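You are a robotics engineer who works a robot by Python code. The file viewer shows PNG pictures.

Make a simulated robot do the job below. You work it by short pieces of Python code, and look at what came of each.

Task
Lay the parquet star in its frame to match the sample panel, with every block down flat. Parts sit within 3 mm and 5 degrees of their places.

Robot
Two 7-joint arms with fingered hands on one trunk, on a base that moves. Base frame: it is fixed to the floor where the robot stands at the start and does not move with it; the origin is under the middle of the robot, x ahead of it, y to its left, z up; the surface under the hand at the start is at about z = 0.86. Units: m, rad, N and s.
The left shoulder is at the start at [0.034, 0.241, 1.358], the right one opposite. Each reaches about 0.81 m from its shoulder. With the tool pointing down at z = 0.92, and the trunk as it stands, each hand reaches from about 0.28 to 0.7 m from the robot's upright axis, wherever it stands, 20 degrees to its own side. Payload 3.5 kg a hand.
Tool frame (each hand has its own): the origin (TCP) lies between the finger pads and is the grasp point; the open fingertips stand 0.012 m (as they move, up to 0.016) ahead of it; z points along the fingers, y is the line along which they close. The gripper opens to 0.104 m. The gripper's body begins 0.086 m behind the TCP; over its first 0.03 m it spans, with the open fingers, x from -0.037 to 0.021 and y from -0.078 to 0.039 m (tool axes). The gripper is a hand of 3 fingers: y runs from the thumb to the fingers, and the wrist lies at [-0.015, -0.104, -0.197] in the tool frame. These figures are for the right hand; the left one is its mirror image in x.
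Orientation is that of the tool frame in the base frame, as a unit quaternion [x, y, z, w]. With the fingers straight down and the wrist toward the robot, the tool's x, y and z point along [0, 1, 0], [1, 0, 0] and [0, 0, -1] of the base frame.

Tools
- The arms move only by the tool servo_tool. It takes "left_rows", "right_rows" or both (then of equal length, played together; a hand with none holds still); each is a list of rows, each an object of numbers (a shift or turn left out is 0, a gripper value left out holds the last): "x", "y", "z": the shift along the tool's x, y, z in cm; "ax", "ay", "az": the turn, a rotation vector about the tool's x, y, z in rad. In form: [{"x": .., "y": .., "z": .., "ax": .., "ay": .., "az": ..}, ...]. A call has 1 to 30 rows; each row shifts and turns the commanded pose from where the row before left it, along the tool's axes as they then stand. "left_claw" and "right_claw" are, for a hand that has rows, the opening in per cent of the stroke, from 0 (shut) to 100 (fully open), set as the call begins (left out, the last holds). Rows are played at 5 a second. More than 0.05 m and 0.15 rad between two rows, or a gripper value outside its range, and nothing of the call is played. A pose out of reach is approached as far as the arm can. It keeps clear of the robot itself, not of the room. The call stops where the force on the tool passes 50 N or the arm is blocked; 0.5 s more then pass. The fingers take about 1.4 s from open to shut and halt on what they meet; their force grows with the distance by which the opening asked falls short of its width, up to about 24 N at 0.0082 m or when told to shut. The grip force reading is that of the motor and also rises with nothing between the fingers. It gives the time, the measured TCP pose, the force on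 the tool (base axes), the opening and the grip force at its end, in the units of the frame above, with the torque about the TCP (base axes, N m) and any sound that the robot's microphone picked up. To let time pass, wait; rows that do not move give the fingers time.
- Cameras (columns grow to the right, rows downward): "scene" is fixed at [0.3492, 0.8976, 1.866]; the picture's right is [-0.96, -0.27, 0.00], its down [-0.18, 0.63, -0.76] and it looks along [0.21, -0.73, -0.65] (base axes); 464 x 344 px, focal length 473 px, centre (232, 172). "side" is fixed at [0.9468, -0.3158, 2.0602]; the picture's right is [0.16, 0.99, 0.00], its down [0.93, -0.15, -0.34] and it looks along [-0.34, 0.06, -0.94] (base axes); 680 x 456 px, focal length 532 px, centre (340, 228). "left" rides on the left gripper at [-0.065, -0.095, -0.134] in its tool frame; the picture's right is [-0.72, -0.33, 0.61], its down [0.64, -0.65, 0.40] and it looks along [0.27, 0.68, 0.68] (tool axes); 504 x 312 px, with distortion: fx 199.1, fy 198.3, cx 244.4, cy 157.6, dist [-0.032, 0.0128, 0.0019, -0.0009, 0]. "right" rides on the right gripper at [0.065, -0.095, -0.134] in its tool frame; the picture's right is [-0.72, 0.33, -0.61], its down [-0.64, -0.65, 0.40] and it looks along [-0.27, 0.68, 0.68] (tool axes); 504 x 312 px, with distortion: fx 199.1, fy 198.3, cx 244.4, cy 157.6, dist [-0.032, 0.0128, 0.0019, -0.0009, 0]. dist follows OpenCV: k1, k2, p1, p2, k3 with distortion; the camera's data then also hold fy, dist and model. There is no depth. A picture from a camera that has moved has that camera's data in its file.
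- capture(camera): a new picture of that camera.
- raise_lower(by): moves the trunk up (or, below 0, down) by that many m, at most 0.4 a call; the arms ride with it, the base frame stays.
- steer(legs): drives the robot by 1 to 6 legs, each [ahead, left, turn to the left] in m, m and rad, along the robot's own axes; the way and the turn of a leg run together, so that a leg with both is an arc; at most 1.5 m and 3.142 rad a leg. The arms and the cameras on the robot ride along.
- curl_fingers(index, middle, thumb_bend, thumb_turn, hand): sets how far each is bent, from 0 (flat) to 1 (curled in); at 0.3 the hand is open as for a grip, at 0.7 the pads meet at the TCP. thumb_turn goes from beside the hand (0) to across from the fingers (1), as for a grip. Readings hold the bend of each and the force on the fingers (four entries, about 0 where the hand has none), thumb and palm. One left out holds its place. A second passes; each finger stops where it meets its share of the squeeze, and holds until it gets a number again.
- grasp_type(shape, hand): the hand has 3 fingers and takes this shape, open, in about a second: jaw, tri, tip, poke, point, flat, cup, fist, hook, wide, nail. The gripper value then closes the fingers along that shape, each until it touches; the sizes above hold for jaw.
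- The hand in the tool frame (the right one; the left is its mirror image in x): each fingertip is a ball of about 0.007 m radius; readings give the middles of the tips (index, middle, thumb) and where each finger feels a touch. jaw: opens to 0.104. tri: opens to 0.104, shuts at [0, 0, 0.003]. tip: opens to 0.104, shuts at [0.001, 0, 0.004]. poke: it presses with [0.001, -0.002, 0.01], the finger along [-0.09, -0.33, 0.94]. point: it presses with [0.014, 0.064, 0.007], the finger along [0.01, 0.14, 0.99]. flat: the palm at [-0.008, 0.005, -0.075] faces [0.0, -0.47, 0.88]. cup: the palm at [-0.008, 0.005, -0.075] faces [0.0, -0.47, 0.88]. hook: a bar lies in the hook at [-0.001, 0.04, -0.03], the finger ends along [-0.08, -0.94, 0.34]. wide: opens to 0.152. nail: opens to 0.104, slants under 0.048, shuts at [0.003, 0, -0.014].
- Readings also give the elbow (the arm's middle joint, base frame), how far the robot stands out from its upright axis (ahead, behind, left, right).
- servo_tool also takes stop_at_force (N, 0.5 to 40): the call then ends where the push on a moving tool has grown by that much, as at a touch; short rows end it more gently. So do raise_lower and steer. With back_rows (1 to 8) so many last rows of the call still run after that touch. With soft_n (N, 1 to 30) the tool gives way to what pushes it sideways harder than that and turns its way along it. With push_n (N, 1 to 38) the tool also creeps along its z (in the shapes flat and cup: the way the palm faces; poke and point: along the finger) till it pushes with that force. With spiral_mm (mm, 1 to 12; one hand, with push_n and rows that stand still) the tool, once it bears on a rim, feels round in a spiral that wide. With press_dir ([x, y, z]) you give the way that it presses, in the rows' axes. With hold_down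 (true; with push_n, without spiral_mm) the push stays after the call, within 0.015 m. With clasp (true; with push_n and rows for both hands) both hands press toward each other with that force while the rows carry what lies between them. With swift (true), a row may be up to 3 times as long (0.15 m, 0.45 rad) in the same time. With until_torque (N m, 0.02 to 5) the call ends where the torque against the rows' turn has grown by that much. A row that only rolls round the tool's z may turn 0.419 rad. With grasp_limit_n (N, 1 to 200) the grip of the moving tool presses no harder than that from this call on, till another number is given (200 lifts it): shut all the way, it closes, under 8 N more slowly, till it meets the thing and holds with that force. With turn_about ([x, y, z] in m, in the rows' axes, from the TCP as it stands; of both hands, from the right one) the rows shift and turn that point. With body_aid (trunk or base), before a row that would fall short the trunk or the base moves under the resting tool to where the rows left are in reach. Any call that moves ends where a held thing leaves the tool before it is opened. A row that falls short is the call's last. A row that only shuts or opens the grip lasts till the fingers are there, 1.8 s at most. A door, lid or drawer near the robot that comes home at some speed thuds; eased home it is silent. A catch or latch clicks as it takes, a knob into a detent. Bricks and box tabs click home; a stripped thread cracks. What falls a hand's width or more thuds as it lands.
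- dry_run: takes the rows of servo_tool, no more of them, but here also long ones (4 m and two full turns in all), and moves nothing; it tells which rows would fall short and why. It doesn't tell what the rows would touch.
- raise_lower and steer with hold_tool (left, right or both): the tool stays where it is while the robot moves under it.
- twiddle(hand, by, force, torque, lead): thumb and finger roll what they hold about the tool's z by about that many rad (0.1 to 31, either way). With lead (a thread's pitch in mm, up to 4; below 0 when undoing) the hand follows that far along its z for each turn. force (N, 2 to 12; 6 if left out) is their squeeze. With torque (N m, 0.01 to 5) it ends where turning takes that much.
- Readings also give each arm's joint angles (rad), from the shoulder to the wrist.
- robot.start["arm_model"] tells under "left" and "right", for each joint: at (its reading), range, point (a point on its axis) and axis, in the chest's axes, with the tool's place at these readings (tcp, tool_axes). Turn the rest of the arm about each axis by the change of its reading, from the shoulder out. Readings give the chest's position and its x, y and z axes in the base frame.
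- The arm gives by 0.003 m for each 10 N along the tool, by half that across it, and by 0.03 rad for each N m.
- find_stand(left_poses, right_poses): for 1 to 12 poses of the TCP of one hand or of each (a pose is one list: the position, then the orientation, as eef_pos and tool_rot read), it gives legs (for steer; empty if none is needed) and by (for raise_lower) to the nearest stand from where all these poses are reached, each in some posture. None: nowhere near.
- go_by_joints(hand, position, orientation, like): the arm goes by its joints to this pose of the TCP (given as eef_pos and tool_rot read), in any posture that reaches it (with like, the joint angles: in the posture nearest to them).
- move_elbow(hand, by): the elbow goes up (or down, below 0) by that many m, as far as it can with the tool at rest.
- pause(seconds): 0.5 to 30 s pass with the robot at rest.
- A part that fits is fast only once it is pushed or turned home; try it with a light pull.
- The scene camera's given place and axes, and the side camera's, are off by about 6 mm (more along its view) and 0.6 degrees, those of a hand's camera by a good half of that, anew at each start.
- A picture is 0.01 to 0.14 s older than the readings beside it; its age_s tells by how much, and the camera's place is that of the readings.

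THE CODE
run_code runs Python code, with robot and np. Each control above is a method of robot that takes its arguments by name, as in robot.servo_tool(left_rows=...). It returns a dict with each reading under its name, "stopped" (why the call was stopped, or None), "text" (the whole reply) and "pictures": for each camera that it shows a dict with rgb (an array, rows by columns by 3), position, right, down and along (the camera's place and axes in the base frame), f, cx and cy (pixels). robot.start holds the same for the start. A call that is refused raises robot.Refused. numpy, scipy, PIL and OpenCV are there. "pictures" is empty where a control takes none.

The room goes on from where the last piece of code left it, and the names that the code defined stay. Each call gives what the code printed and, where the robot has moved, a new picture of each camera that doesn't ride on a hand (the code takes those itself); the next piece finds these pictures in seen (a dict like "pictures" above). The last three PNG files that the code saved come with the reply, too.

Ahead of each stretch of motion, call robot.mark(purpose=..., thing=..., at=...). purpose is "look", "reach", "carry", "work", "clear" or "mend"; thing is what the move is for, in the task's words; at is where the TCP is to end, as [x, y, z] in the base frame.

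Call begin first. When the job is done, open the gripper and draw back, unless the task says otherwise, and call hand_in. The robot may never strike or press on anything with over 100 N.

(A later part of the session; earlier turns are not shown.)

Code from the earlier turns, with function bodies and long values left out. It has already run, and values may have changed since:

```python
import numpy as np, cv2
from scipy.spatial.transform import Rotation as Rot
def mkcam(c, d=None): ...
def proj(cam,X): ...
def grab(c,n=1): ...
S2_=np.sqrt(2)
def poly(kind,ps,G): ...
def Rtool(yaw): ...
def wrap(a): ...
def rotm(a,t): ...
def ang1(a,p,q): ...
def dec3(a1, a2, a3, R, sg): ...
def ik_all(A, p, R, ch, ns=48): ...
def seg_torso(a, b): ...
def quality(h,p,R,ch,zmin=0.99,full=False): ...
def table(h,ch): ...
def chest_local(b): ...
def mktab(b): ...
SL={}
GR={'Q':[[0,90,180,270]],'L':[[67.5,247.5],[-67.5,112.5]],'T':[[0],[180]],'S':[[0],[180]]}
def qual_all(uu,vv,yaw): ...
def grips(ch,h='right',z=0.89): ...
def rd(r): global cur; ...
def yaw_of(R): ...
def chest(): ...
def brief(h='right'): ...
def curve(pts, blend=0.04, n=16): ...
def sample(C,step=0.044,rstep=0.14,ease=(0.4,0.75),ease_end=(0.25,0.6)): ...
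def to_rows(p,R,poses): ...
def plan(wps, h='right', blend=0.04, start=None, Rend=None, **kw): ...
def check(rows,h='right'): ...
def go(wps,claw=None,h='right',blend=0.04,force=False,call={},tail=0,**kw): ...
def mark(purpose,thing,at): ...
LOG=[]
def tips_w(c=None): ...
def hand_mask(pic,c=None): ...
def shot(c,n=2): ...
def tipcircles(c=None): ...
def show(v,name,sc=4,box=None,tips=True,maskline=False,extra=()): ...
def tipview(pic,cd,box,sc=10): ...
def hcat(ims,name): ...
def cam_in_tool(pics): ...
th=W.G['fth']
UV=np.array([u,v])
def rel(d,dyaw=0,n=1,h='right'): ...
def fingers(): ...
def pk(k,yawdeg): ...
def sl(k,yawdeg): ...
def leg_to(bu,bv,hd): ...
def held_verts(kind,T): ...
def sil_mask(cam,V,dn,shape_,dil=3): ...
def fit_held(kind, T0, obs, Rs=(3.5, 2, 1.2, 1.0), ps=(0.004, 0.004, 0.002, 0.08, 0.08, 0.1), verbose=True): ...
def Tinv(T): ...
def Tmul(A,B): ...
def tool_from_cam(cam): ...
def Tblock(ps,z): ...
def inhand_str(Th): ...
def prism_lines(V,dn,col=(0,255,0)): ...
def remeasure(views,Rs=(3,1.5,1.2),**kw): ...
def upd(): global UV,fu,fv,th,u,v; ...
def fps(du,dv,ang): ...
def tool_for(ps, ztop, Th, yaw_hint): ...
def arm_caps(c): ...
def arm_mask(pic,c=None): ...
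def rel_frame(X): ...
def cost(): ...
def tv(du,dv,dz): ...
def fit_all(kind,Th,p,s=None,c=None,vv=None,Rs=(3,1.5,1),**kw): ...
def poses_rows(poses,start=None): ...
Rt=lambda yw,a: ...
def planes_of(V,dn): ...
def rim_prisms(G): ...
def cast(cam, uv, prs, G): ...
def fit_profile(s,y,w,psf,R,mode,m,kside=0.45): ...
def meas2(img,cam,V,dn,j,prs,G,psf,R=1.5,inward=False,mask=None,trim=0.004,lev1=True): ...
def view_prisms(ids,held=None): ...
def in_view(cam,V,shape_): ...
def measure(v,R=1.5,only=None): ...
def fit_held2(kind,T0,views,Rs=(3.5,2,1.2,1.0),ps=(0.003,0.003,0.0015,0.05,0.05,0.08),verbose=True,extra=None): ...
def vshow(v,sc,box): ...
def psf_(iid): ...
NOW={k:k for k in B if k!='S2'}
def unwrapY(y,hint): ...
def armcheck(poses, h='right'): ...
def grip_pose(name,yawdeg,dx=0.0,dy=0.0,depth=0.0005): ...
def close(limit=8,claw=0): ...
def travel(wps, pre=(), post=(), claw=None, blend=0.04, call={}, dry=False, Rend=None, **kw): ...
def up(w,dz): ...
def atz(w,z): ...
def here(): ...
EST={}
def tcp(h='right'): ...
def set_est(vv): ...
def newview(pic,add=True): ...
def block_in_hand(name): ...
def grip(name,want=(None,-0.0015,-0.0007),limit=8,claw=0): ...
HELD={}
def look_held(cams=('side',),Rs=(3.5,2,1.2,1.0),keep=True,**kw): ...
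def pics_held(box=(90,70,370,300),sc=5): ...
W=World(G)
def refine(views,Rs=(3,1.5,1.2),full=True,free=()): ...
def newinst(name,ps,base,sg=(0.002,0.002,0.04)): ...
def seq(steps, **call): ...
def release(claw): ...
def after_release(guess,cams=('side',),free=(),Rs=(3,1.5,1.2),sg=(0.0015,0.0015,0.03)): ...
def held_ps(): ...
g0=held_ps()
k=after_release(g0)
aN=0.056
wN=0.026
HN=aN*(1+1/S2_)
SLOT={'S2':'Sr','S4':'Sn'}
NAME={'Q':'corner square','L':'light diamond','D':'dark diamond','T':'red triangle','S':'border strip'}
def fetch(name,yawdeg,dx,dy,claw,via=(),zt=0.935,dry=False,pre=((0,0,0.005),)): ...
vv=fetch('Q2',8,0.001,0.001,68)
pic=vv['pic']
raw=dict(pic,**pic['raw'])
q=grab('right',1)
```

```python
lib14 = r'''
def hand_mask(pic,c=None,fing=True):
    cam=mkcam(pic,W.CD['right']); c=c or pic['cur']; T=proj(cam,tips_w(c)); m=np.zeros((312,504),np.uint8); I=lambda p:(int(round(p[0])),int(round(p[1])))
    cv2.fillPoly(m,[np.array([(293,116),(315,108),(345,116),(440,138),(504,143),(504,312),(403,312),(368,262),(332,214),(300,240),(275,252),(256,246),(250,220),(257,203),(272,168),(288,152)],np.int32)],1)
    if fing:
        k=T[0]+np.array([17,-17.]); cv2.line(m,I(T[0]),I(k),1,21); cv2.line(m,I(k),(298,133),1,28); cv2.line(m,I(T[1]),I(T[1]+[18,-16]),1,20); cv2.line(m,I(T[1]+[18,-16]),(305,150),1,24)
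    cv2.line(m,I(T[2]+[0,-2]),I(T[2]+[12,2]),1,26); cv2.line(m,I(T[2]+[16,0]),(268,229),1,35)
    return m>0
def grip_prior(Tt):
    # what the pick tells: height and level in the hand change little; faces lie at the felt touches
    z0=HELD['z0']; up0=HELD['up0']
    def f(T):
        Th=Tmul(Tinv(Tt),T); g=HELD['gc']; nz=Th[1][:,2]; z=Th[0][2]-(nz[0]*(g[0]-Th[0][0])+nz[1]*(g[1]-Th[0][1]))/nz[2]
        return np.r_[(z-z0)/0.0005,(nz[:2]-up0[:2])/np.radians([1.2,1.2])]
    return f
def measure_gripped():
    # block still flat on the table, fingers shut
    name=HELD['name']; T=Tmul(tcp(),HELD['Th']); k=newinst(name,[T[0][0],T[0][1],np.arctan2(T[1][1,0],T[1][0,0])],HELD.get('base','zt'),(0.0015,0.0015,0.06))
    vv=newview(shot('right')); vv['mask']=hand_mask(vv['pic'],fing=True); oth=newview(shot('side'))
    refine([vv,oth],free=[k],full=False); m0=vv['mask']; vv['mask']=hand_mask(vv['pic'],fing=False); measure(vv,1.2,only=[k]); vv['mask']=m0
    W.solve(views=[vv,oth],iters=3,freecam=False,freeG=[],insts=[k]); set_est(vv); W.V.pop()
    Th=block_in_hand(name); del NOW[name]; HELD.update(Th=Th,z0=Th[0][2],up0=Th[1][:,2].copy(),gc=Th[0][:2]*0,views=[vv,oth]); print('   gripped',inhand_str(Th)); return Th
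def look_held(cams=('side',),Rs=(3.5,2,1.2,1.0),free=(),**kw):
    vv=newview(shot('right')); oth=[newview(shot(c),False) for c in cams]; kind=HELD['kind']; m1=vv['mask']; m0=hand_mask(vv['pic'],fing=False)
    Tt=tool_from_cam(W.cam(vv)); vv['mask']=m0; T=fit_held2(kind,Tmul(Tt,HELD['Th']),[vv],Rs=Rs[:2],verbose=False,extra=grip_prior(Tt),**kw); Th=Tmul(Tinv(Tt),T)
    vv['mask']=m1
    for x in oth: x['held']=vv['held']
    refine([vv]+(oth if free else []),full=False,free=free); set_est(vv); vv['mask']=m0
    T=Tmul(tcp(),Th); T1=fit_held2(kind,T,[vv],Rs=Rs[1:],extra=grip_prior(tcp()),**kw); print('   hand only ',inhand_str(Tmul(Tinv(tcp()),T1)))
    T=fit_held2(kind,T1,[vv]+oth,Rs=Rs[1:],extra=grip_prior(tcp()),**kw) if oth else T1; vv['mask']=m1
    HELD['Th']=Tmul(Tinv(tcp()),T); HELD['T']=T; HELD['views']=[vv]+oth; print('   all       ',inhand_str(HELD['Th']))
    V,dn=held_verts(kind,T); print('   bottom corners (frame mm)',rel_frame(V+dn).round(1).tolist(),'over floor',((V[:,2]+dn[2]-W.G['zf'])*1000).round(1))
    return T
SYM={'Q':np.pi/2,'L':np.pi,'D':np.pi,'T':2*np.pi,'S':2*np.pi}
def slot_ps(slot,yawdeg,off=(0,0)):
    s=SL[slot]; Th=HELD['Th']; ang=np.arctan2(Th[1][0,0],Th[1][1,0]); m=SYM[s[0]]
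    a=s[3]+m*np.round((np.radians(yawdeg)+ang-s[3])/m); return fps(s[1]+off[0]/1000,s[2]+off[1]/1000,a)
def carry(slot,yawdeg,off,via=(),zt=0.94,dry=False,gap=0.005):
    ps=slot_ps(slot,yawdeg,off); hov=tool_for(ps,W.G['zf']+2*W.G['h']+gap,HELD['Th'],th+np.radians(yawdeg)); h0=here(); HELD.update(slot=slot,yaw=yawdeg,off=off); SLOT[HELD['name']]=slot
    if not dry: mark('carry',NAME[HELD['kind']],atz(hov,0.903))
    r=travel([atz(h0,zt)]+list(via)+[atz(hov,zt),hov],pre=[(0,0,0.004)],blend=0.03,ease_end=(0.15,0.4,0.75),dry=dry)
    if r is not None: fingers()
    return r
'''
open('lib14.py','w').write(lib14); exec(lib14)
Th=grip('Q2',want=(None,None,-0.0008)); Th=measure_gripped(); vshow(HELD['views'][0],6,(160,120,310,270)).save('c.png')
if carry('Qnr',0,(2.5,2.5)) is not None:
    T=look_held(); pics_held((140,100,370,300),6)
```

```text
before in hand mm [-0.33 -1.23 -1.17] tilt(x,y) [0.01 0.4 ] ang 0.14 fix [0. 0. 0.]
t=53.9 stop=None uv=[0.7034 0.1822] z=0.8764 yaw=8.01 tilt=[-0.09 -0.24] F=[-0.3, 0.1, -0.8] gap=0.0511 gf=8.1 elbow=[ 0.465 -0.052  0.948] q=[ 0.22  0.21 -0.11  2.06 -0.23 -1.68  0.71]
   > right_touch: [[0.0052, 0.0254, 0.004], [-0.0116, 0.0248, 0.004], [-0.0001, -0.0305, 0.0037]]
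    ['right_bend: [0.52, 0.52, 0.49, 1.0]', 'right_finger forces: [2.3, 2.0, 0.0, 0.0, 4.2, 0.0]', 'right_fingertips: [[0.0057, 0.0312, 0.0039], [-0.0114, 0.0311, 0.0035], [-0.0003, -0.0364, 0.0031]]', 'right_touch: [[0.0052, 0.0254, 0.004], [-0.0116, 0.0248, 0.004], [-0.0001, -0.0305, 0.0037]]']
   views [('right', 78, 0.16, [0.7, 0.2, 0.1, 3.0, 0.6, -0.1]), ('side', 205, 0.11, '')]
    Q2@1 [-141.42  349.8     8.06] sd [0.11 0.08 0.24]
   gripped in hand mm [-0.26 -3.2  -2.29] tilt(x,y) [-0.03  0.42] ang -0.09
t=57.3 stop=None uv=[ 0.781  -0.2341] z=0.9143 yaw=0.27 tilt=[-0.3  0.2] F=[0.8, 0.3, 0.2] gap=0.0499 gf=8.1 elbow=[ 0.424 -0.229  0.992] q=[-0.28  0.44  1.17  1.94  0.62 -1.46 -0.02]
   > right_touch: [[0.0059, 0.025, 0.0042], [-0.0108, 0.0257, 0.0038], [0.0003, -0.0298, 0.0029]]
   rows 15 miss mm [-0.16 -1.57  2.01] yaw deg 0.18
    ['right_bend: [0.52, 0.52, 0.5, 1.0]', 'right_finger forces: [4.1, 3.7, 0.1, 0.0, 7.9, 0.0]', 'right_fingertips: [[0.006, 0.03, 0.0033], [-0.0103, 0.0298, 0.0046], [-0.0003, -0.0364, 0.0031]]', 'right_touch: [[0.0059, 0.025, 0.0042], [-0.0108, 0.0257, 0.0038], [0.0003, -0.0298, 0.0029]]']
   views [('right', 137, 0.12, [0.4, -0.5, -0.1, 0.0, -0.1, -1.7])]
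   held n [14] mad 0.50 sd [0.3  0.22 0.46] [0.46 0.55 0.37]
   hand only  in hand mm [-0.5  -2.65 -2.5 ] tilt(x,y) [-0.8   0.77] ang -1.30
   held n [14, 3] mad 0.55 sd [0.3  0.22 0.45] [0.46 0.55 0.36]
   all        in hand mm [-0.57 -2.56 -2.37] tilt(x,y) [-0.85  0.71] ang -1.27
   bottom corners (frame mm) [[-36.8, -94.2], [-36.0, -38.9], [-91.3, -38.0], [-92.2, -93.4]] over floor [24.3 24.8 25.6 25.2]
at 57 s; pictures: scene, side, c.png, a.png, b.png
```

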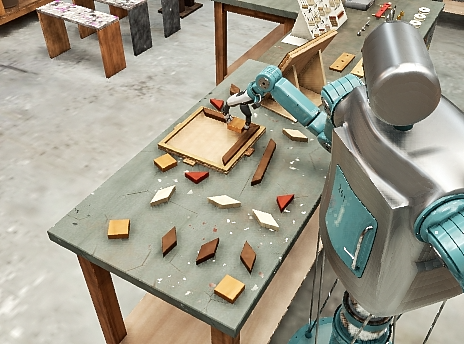

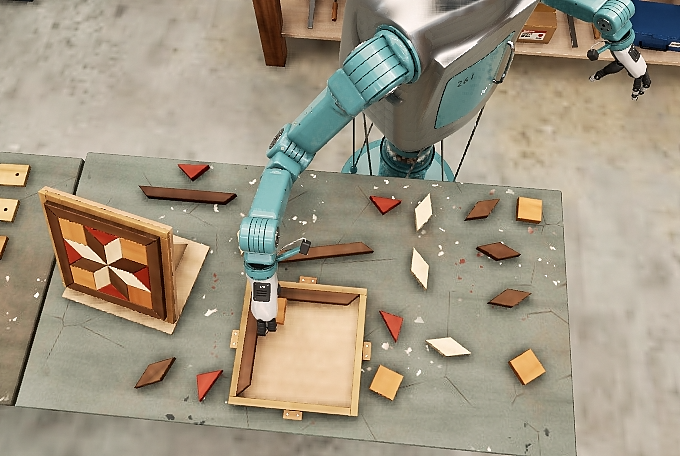

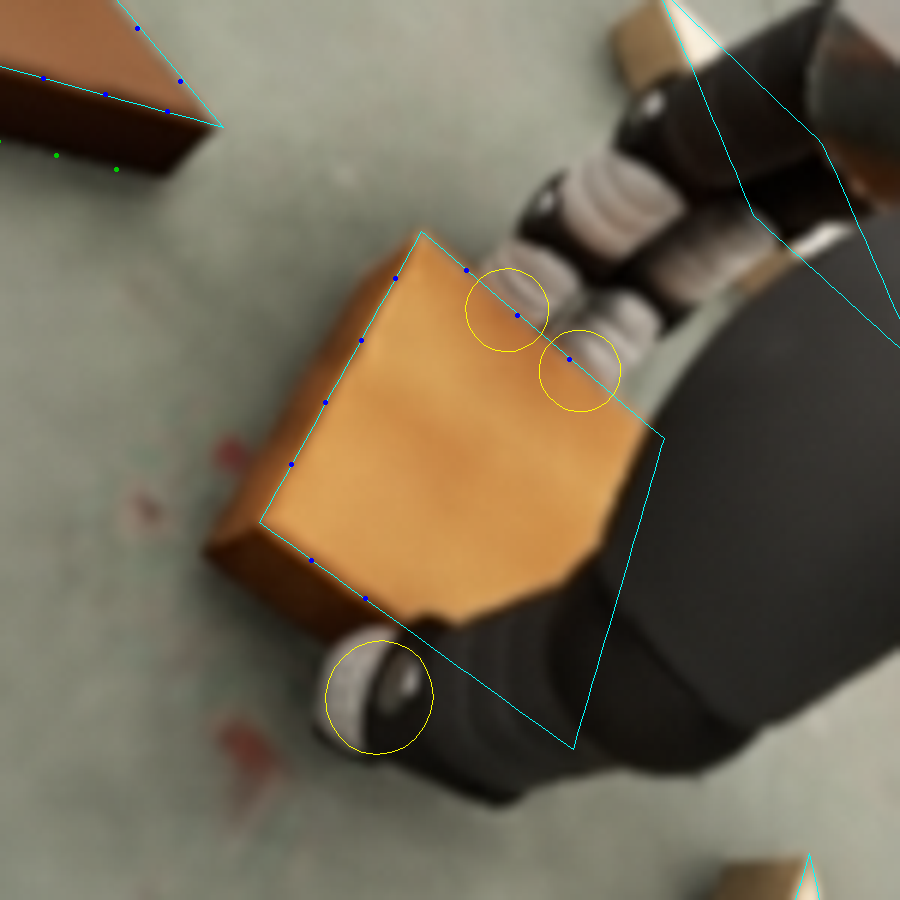

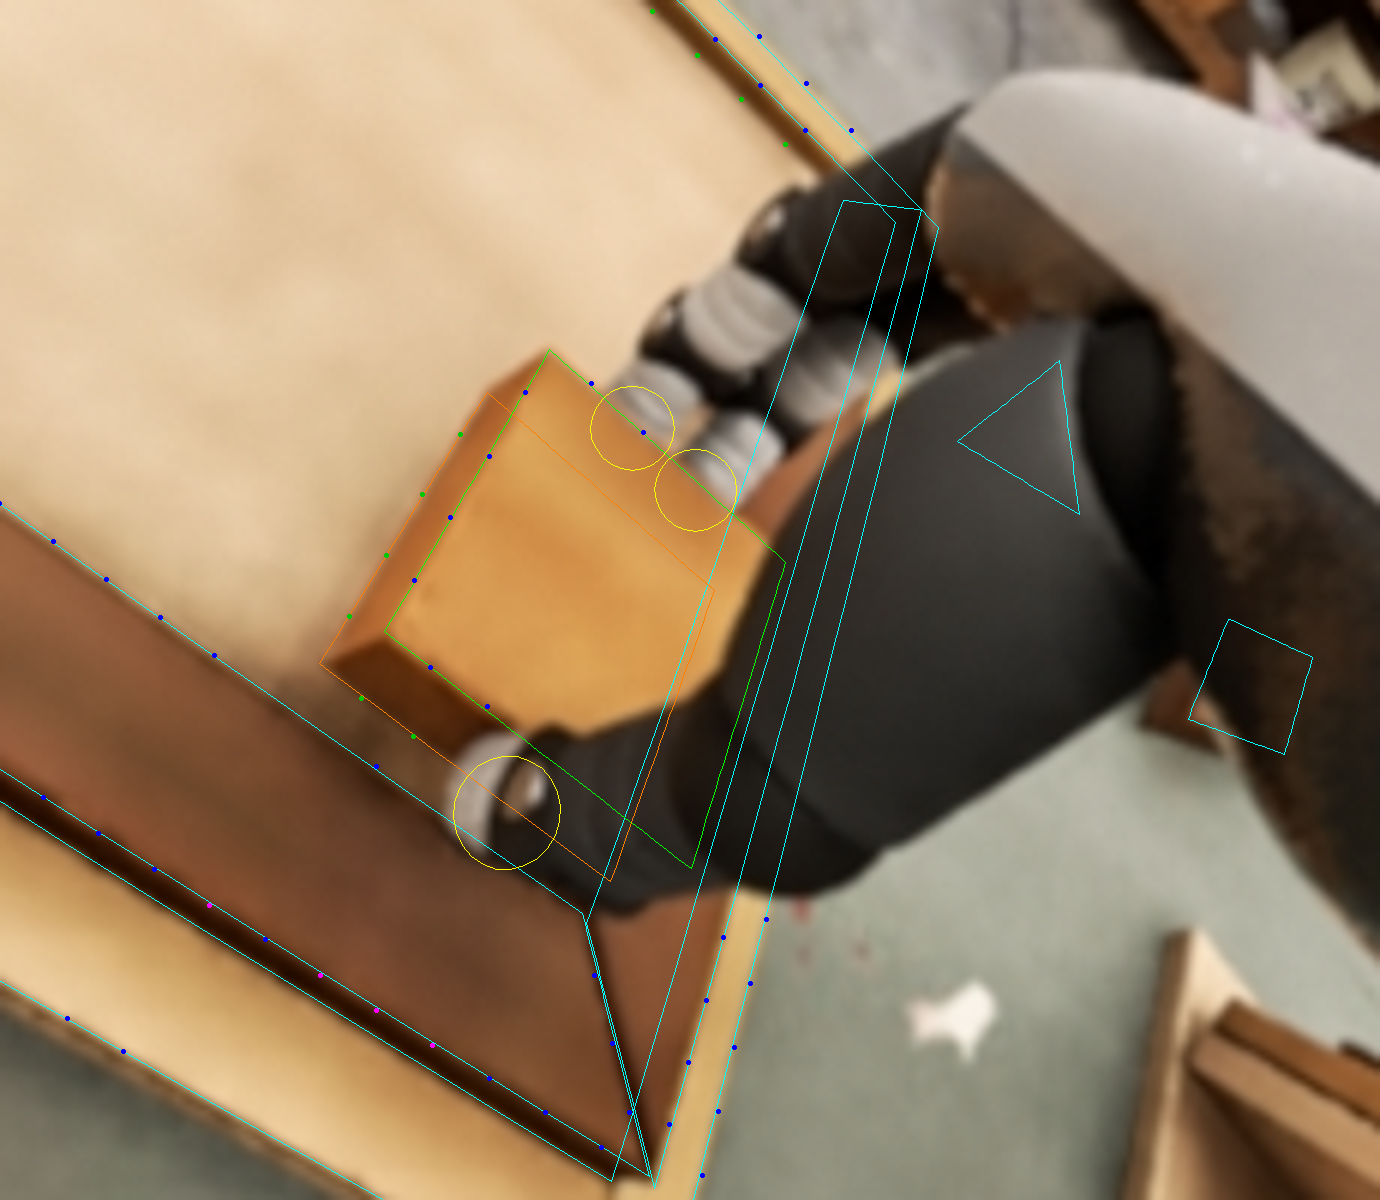

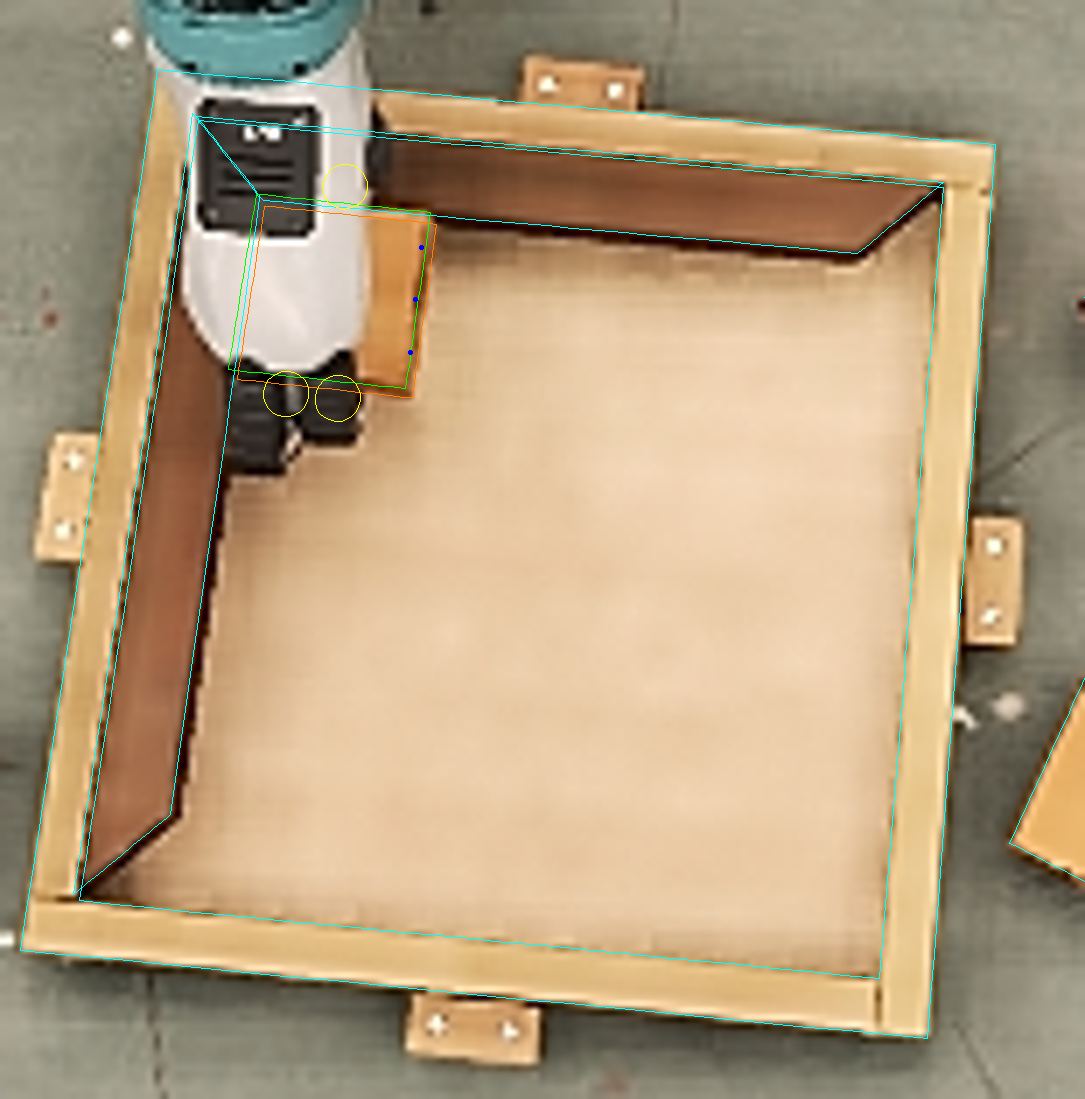

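```python
lib15 = r'''
def pdist(pt,X):
    # distance of a point from a convex CCW polygon (0 inside)
    E=np.roll(X,-1,0)-X; d=pt-X
    if np.all(E[:,0]*d[:,1]-E[:,1]*d[:,0]>=0): return 0.
    t=np.clip((d*E).sum(1)/(E*E).sum(1),0,1); return np.linalg.norm(d-t[:,None]*E,axis=1).min()
def sep(A,Bp):
    # separation of convex polygons (below 0: overlap)
    best=-1
    for P_,Q_ in((A,Bp),(Bp,A)):
        E=np.roll(P_,-1,0)-P_; N=np.c_[E[:,1],-E[:,0]]/np.linalg.norm(E,axis=1)[:,None]
        best=max(best,max(((Q_-P_[i])@N[i]).min() for i in range(len(P_))))
    return best
def placed(): return {n:k for n,k in NOW.items() if W.I[k]['base']=='zf'}
def gaps(kind,ps,skip=None,lim=0.004):
    X=poly(kind,ps,W.G); out={}
    for n,k in placed().items():
        if n==skip: continue
        s=sep(X,poly(n[0],W.I[k]['ps'],W.G))
        if s<lim: out[SLOT.get(n,n)]=round(float(s*1000),1)
    return out
def low_z(p,R,clear=0.0008,spread=0.006):
    ft=np.array(cur['right_fingertips']); z=W.G['zf']+W.G['h']-(R@HELD['Th'][0])[2]+0.0005
    obs=[(poly(n[0],W.I[k]['ps'],W.G),W.G['zf']+W.G['h']) for n,k in placed().items()]+[(V[:,:2],W.G['zr']) for V,_ in rim_prisms(W.G)]
    for t,zz in zip(ft,(0.0039,0.0040,0.0033)):
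        for s in(0,spread/2,spread):
            o=R@np.r_[t[0],t[1]+np.sign(t[1])*s,zz]
            for X,top in obs:
                d=pdist(p[:2]+o[:2],X)
                if d<0.0095: z=max(z,top+np.sqrt(0.007**2-max(0,d-0.0025)**2)+clear-o[2])
    return z
def aim(ps):
    p,R=tcp(); T=Tmul((p,R),HELD['Th']); dy=wrap(ps[2]-np.arctan2(T[1][1,0],T[1][0,0])); R1=Rot.from_euler('z',dy).as_matrix()@R
    c=HELD['Th'][0]-HELD['Th'][1][:,2]*W.G['h']*0.65; p1=np.r_[ps[:2]-(R1@c)[:2],p[2]]
    return p1,R1,np.degrees(dy)
def insert(fin=(0,0),off=None,dry=False,clear=0.0008,dang=0):
    off=off or HELD['off']; psA=slot_ps(HELD['slot'],HELD['yaw'],off); psB=slot_ps(HELD['slot'],HELD['yaw'],fin); psA[2]+=np.radians(dang); psB[2]+=np.radians(dang)
    p,R=tcp(); pA,R1,dy=aim(psA); pB,_,_=aim(psB); z=max(low_z(pA,R1,clear),low_z(pB,R1,clear),low_z((pA+pB)/2,R1,clear)); dz=(z-p[2])*1000
    a=UV@(pA-p)[:2]*1000; b=UV@(pB-pA)[:2]*1000
    print('   fix',a.round(2),'yaw %.2f down %.1f'%(dy,dz),'slide',b.round(1),'gaps on entry',gaps(HELD['kind'],psA),'at the end',gaps(HELD['kind'],psB))
    if dry: return
    n=max(1,int(np.ceil(np.linalg.norm(b)/2.5))); d1=max(dz*0.2,-2); m=max(1,int(np.ceil(abs(dz-d1)/4.9)))
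    seq([(a[0],a[1],d1,dy)]+[(0,0,(dz-d1)/m)]*m+[(b[0]/n,b[1]/n,0)]*n,stop_at_force=2.5); fingers(); HELD['fin']=psB
def err(ps,slot):
    s=SL[slot]; m=SYM[s[0]]; return np.r_[rel_frame(ps[:2])-np.array(s[1:3])*1000,np.degrees((ps[2]-th-s[3]+m/2)%m-m/2)].round(2)
def report():
    for n,k in placed().items(): print('  ',n,SLOT[n],err(W.I[k]['ps'],SLOT[n]),gaps(n[0],W.I[k]['ps'],n,0.003))
'''
open('lib15.py','w').write(lib15); exec(lib15)
insert(fin=(-0.5,-0.5))
T=look_held(); print(err(held_ps(),'Qnr'),gaps('Q',held_ps())); pics_held((140,100,370,300),6)
```

```text
fix [-1.12  1.11] yaw 0.91 down -11.6 slide [-3. -3.] gaps on entry {'Sr': 3.8, 'Sn': 2.7} at the end {'Sr': 0.8, 'Sn': -0.3}
t=58.7 stop=stopped in row 5 (right hand): the force on the tool changed by as much as was asked; the commanded pose now lies on the row's line, as far along as the tool got uv=[ 0.7797 -0.2329] z=0.9034 yaw=0.84 tilt=[-0.37  0.29] F=[0.2, -0.4, 0.1] gap=0.0495 gf=7.9 elbow=[ 0.419 -0.225  0.99 ] q=[-0.29  0.42  1.16  1.93  0.63 -1.43 -0.04]
   > right_touch: [[0.0065, 0.0256, 0.0037], [-0.0109, 0.0249, 0.0037], [-0.0004, -0.0309, 0.0041]]
   > stopped in row 5 (right hand): the force on the tool changed by as much as was asked; the commanded pose now lies on the row's line, as far along as the tool got
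    ['right_bend: [0.52, 0.52, 0.5, 1.0]', 'right_finger forces: [4.3, 3.7, 0.1, 0.1, 8.7, 0.1]', 'right_fingertips: [[0.006, 0.03, 0.0033], [-0.0103, 0.0298, 0.0046], [-0.0003, -0.0364, 0.0031]]', 'right_touch: [[0.0065, 0.0256, 0.0037], [-0.0109, 0.0249, 0.0037], [-0.0004, -0.0309, 0.0041]]']
   views [('right', 136, 0.09, [-0.2, 0.0, 0.2, 0.3, -1.4, -2.6])]
   held n [9] mad 0.35 sd [0.41 0.27 0.47] [0.74 0.72 0.47]
   hand only  in hand mm [-0.32 -2.42 -2.3 ] tilt(x,y) [-0.6   0.47] ang -1.60
   held n [9, 2] mad 0.36 sd [0.4  0.26 0.47] [0.74 0.72 0.46]
   all        in hand mm [-0.37 -2.34 -2.23] tilt(x,y) [-0.56  0.45] ang -1.55
   bottom corners (frame mm) [[-38.0, -93.4], [-37.5, -38.0], [-92.9, -37.6], [-93.4, -93.0]] over floor [13.4 13.5 14.2 14. ]
[ 2.24  2.09 -0.47] {'Sr': 3.1, 'Sn': 2.2}
at 59 s; pictures: scene, side, a.png, b.png
```

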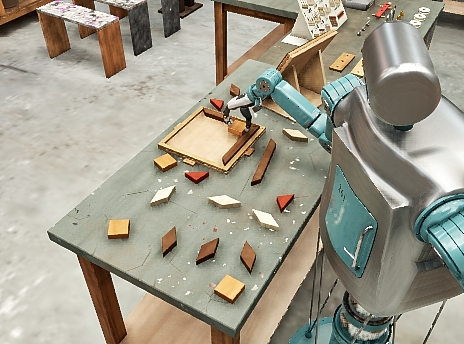

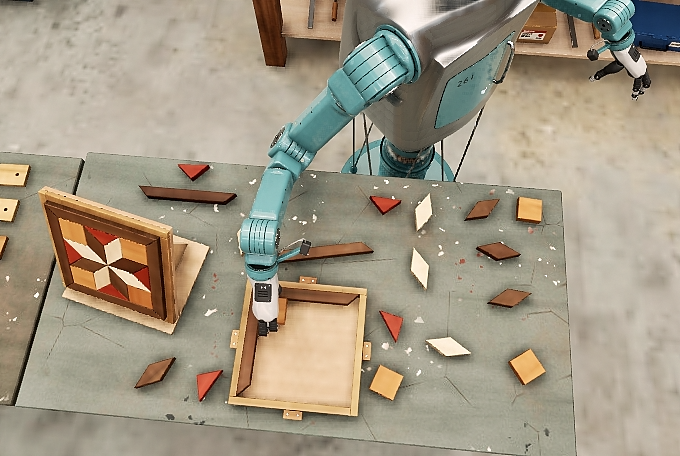

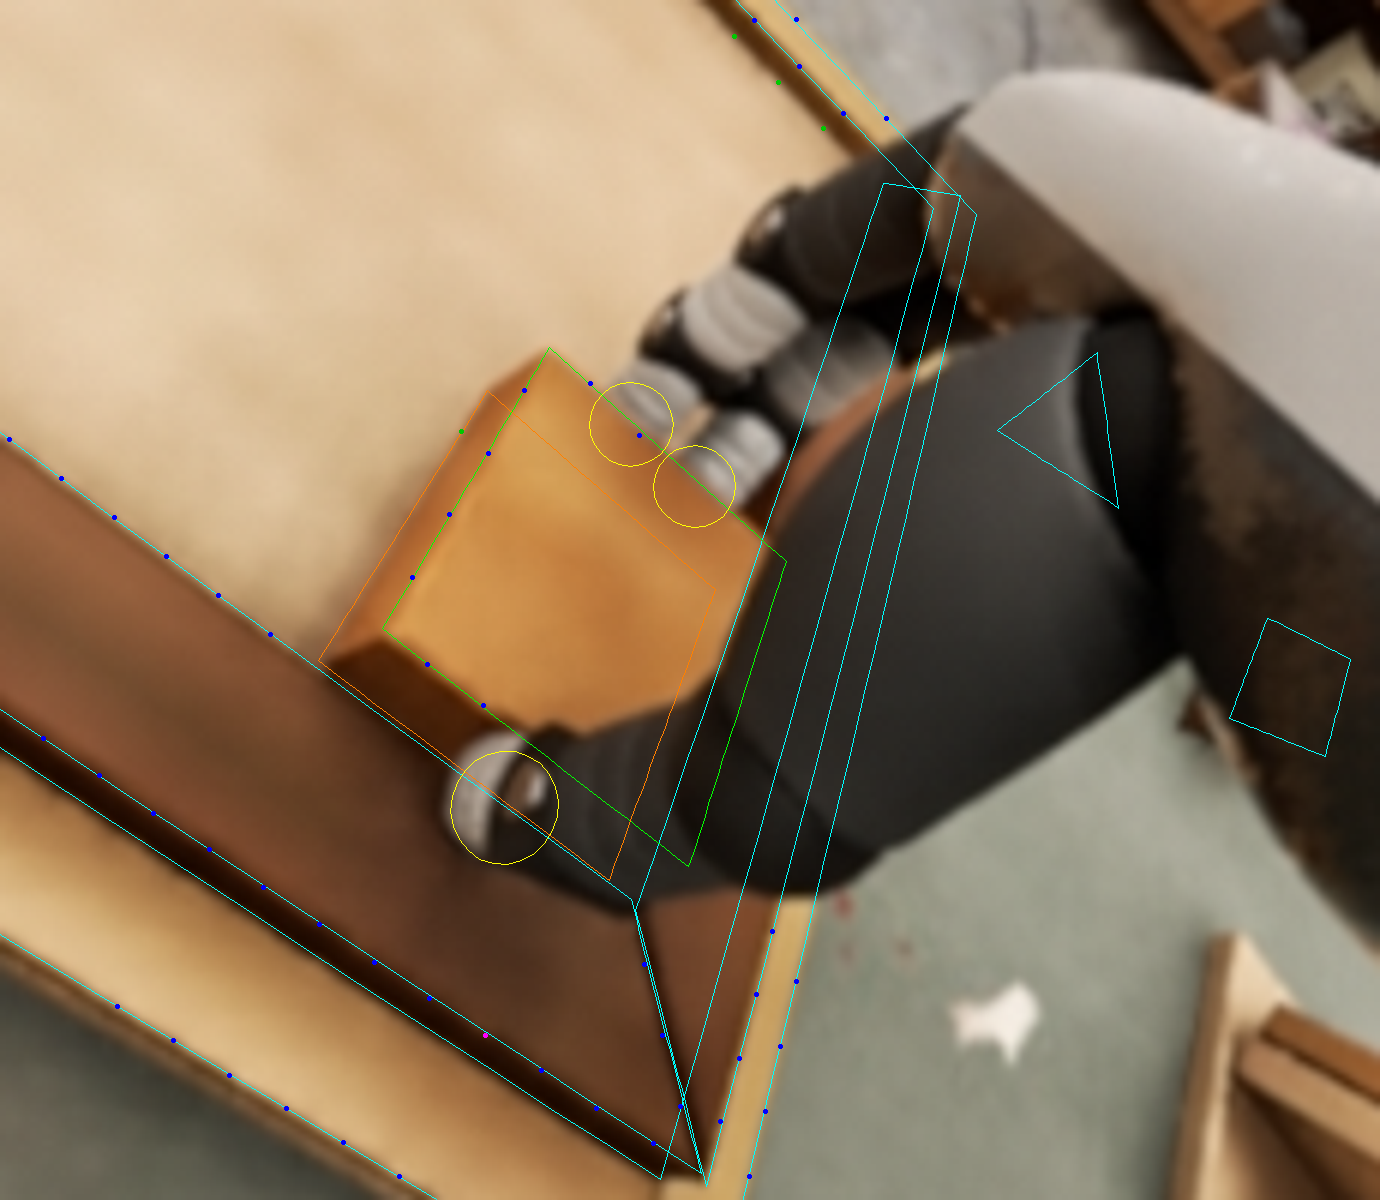

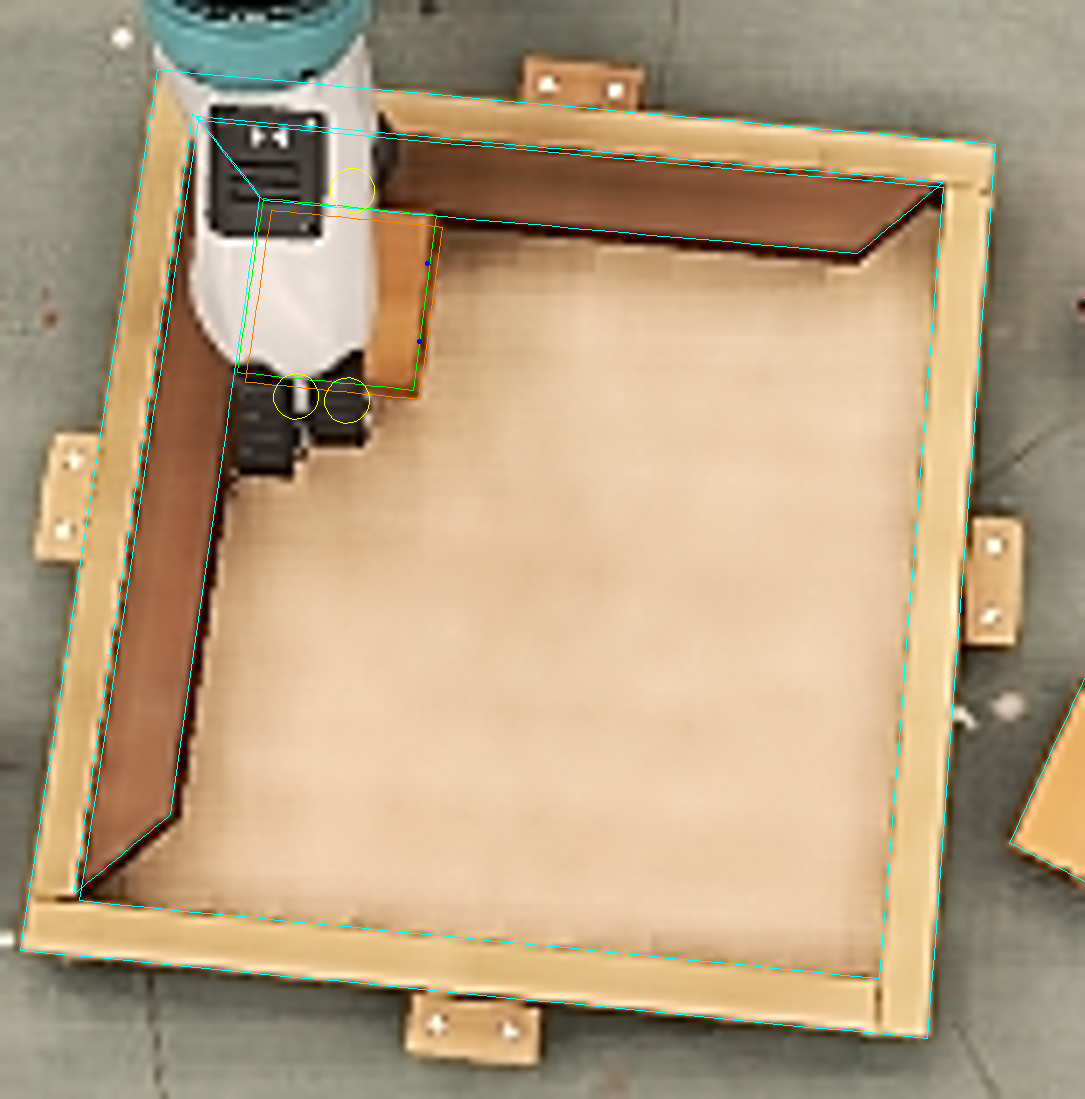

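```python
lib15=lib15.replace("(0.0039,0.0040,0.0033)","(0.0042,0.0044,0.0043)").replace("clear=0.0008","clear=0.0007"); open('lib15.py','w').write(lib15); exec(lib15)
seq([(-0.6,-0.6,0.7,0.45),(-1.2,-1.1,0),(-1.1,-1.1,0)],stop_at_force=2.5); fingers()
T=look_held(); g0=held_ps(); print(err(g0,'Qnr'),gaps('Q',g0))
mark('clear','corner square',tcp()[0]+[0,0,0.04]); release(60)
k=after_release(g0); report(); pics_held((140,100,370,300),6)
```

```text
t=59.6 stop=None uv=[ 0.7771 -0.2334] z=0.9035 yaw=1.42 tilt=[-0.3  0.2] F=[0.1, 0.3, -1.0] gap=0.0495 gf=7.9 elbow=[ 0.418 -0.227  0.988] q=[-0.29  0.42  1.16  1.93  0.64 -1.43 -0.05]
   > right_touch: [[0.0062, 0.0245, 0.0042], [-0.0107, 0.0252, 0.0046], [-0.0001, -0.0314, 0.0025]]
    ['right_bend: [0.52, 0.52, 0.5, 1.0]', 'right_finger forces: [4.5, 3.8, 0.1, 0.0, 8.5, 0.0]', 'right_fingertips: [[0.006, 0.03, 0.0033], [-0.0103, 0.0298, 0.0046], [-0.0003, -0.0364, 0.0031]]', 'right_touch: [[0.0062, 0.0245, 0.0042], [-0.0107, 0.0252, 0.0046], [-0.0001, -0.0314, 0.0025]]']
   views [('right', 135, 0.08, [0.1, -0.5, 0.0, -0.3, -1.5, -1.3])]
   held n [9] mad 0.36 sd [0.37 0.26 0.47] [0.69 0.67 0.46]
   hand only  in hand mm [-0.42 -2.21 -2.28] tilt(x,y) [-0.24  0.55] ang -1.35
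   held n [9, 2] mad 0.40 sd [0.37 0.26 0.47] [0.69 0.66 0.45]
   all        in hand mm [-0.44 -2.18 -2.25] tilt(x,y) [-0.29  0.53] ang -1.29
   bottom corners (frame mm) [[-39.2, -94.1], [-39.5, -38.7], [-94.9, -39.0], [-94.6, -94.4]] over floor [13.5 13.4 14.1 14.2]
[0.64 1.06 0.31] {'Sr': 2.2, 'Sn': 0.7}
t=60.7 stop=None uv=[ 0.7771 -0.2336] z=0.9035 yaw=1.58 tilt=[-0.37  0.29] F=[0.6, -0.8, 0.1] gap=0.0629 gf=0.0 elbow=[ 0.418 -0.227  0.988] q=[-0.29  0.42  1.16  1.93  0.64 -1.43 -0.05]
    ['right_bend: [0.46, 0.46, 0.45, 0.99]', 'right_finger forces: [0.1, 0.1, 0.0, 0.0, 0.0, 0.0]', 'right_fingertips: [[0.0058, 0.0382, 0.0043], [-0.0115, 0.0379, 0.0036], [0.0002, -0.0405, 0.0028]]']
   views [('right', 150, 0.09, [0.2, 0.2, -0.2, -0.2, -0.7, 0.6]), ('side', 189, 0.1, '')]
    Q2@2 [-67.06 -66.53   0.38] sd [0.25 0.21 0.44]
   S2 Sr [-0.54 -0.65 -0.06] {'Sn': 1.0, 'Qnr': 2.0}
   S4 Sn [ 0.14  0.83 -0.  ] {'Sr': 1.0, 'Qnr': 0.8}
   Q2 Qnr [0.54 1.06 0.38] {'Sr': 2.0, 'Sn': 0.8}
at 61 s; pictures: scene, side, a.png, b.png
```

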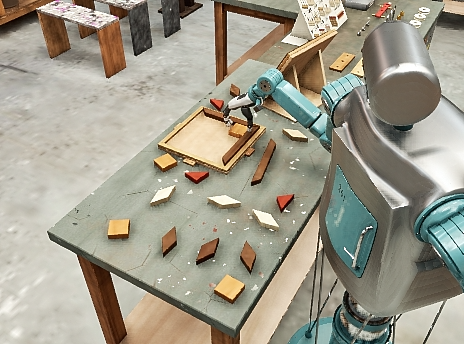

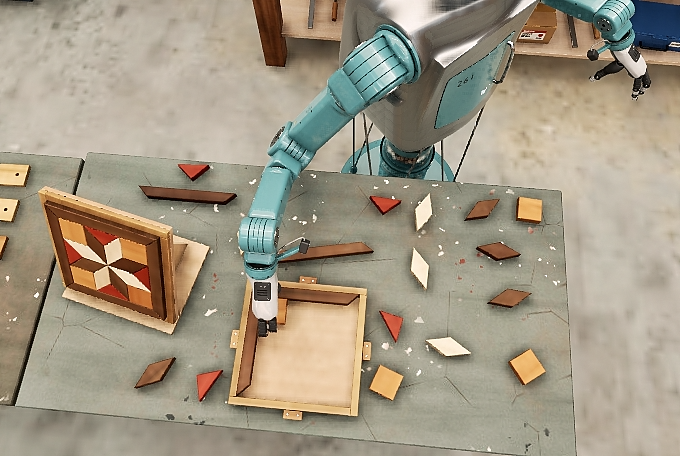

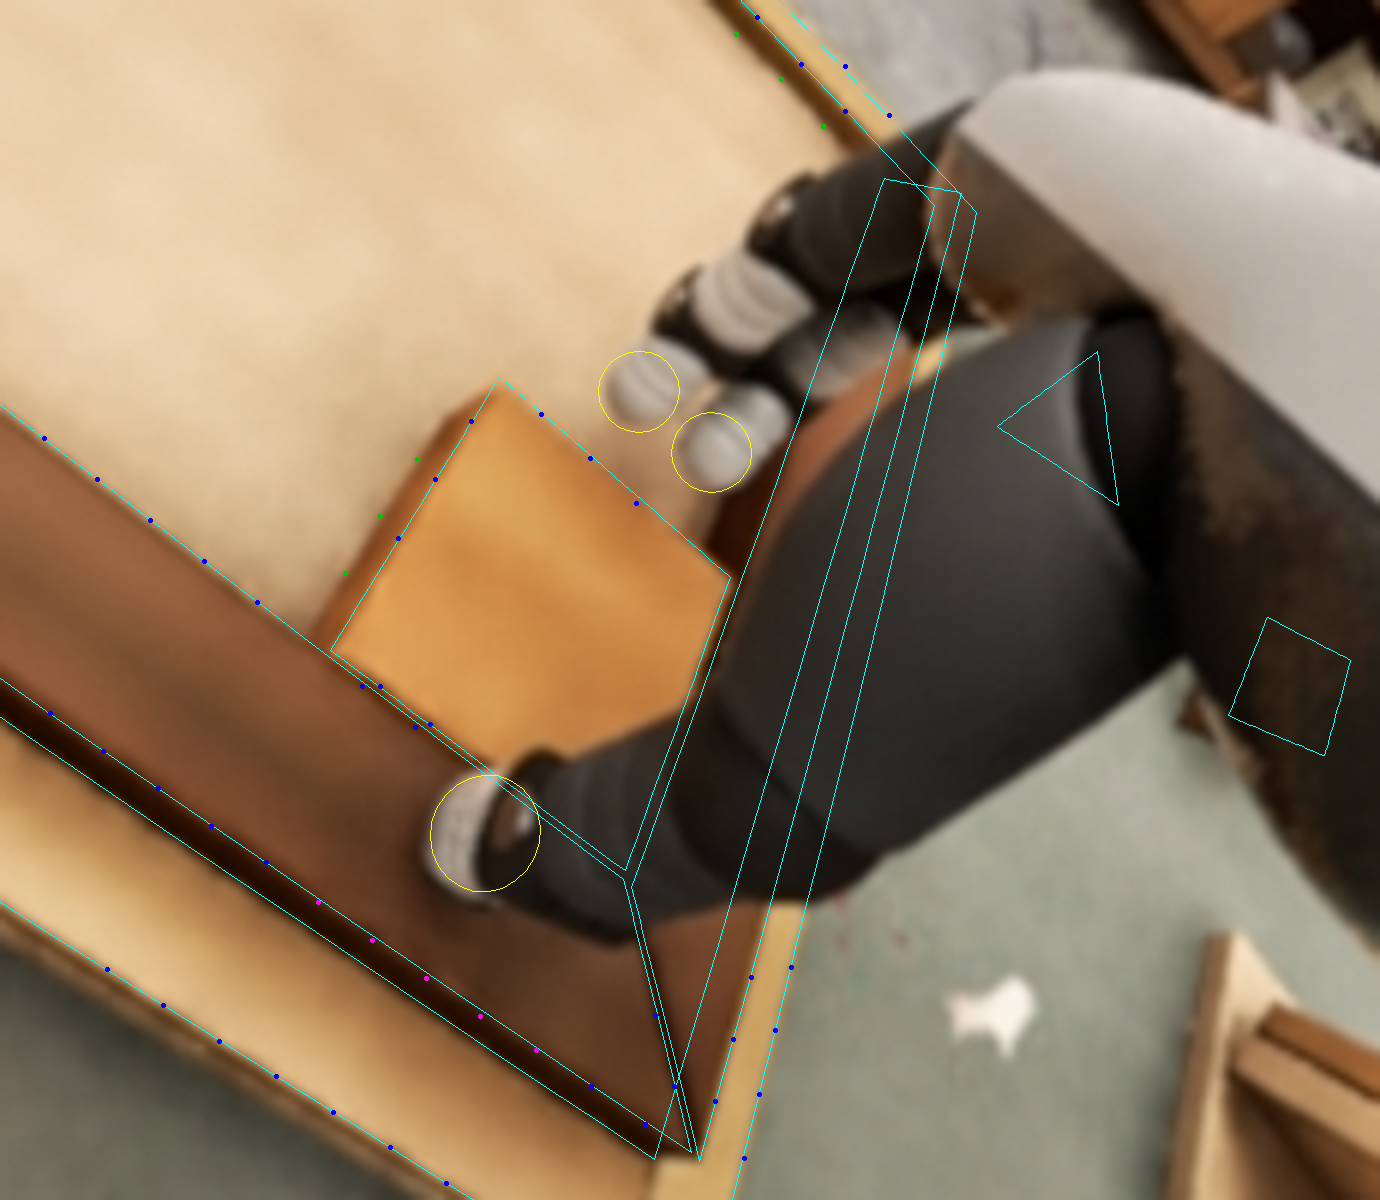

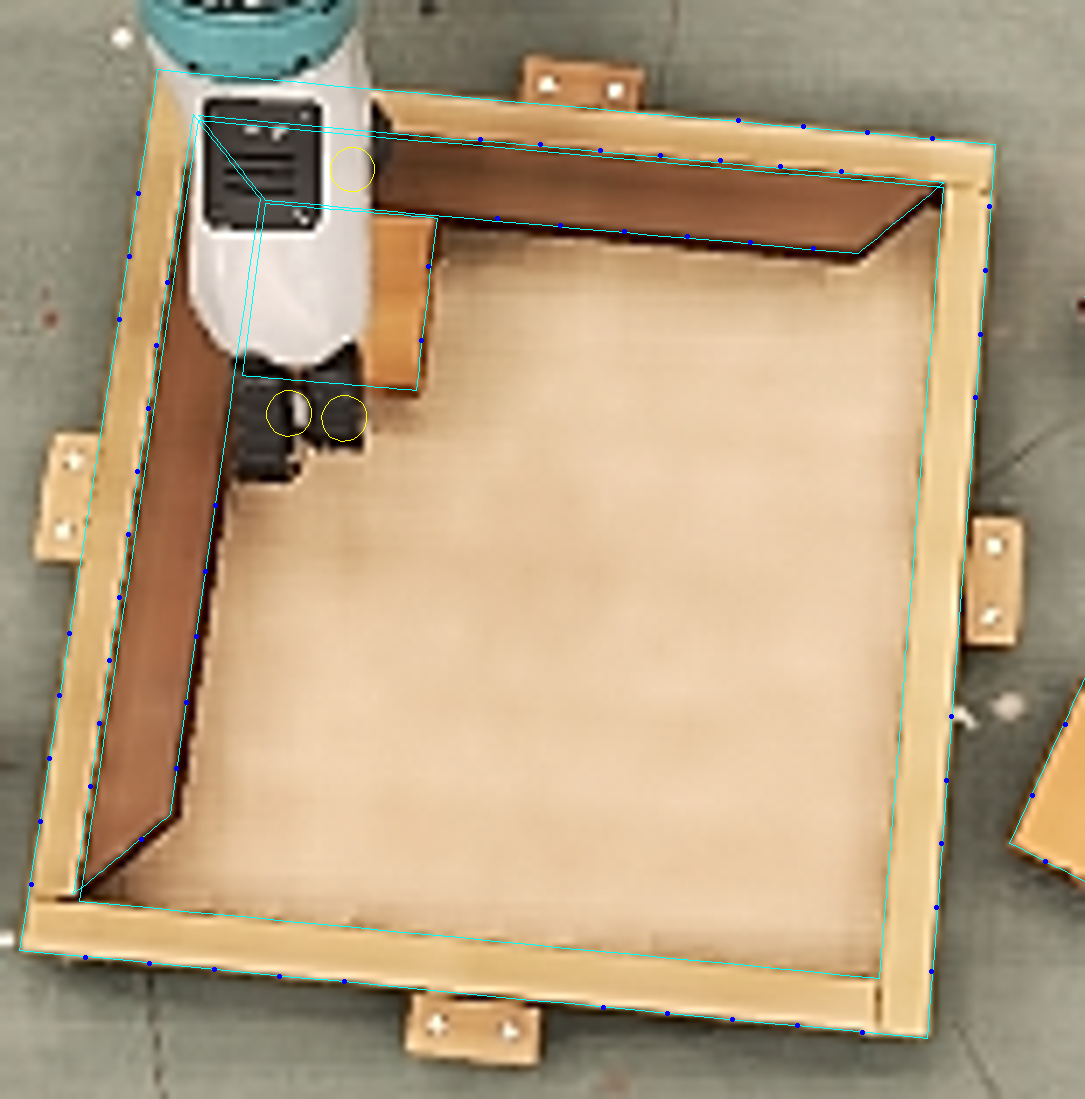

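```python
def pk(k,yawdeg):
    p=W.I[NOW[k]]['ps']; c=[wrap(p[2]-th+np.radians(g)) for cl in GR[k[0]] for g in cl]; y=min(c,key=lambda a:abs(wrap(a-np.radians(yawdeg)))); return (k,np.r_[p[:2],0.879],y)
LA=[pk('D2',-28),sl('d4',-90),pk('L4',-33),sl('d5',-45),pk('T1',2),sl('Tn',0),pk('T3',-58),sl('Tr',-90),pk('L2',62),sl('d3',45),pk('D3',-6),sl('d6',0),pk('Q1',0),sl('Qnl',0),pk('Q3',35),sl('Qfr',0),pk('D1',13),sl('d2',0),pk('L3',86),pk('L1',-126),pk('L1',-81),sl('d1',-45),sl('d7',45),sl('d7',-90),pk('T2',175),sl('Tl',90),pk('Q4',-21),sl('Qfl',0)]
c0=chest()
for dz in (0,0.04,0.07):
    ch=(c0[0]+np.r_[-c0[1][:2,0]*dz*0.19,dz],c0[1]@Rot.from_euler('y',-dz*0.53).as_matrix())
    print(dz,' '.join('%s/%d:%.2f'%(k,np.degrees(y),quality('right',p,Rtool(th+y),ch,zmin=0.96)) for k,p,y in LA))
```

```text
0 D2/-28:0.17 d4/-90:0.48 L4/-34:0.53 d5/-45:0.67 T1/4:0.45 Tn/0:0.40 T3/-58:0.35 Tr/-90:0.68 L2/63:0.36 d3/45:0.60 D3/-5:0.51 d6/0:0.71 Q1/-4:0.28 Qnl/0:0.37 Q3/34:0.57 Qfr/0:0.81 D1/13:0.25 d2/0:0.57 L3/85:0.33 L1/-126:0.41 L1/-81:0.30 d1/-45:0.63 d7/45:0.67 d7/-90:0.67 T2/175:0.17 Tl/90:0.66 Q4/-20:0.84 Qfl/0:0.95
0.04 D2/-28:0.22 d4/-90:0.50 L4/-34:0.60 d5/-45:0.76 T1/4:0.47 Tn/0:0.49 T3/-58:0.39 Tr/-90:0.68 L2/63:0.40 d3/45:0.68 D3/-5:0.54 d6/0:0.80 Q1/-4:0.33 Qnl/0:0.46 Q3/34:0.37 Qfr/0:0.79 D1/13:0.28 d2/0:0.66 L3/85:0.45 L1/-126:0.53 L1/-81:0.41 d1/-45:0.75 d7/45:0.52 d7/-90:0.50 T2/175:0.29 Tl/90:0.51 Q4/-20:0.90 Qfl/0:1.05
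0.07 D2/-28:0.26 d4/-90:0.48 L4/-34:0.65 d5/-45:0.79 T1/4:0.47 Tn/0:0.57 T3/-58:0.40 Tr/-90:0.68 L2/63:0.42 d3/45:0.74 D3/-5:0.59 d6/0:0.88 Q1/-4:0.33 Qnl/0:0.55 Q3/34:0.20 Qfr/0:0.65 D1/13:0.31 d2/0:0.75 L3/85:0.54 L1/-126:0.60 L1/-81:0.41 d1/-45:0.79 d7/45:0.39 d7/-90:0.35 T2/175:0.39 Tl/90:0.37 Q4/-20:0.78 Qfl/0:0.96
at 61 s; pictures: none, as the robot has not moved
```

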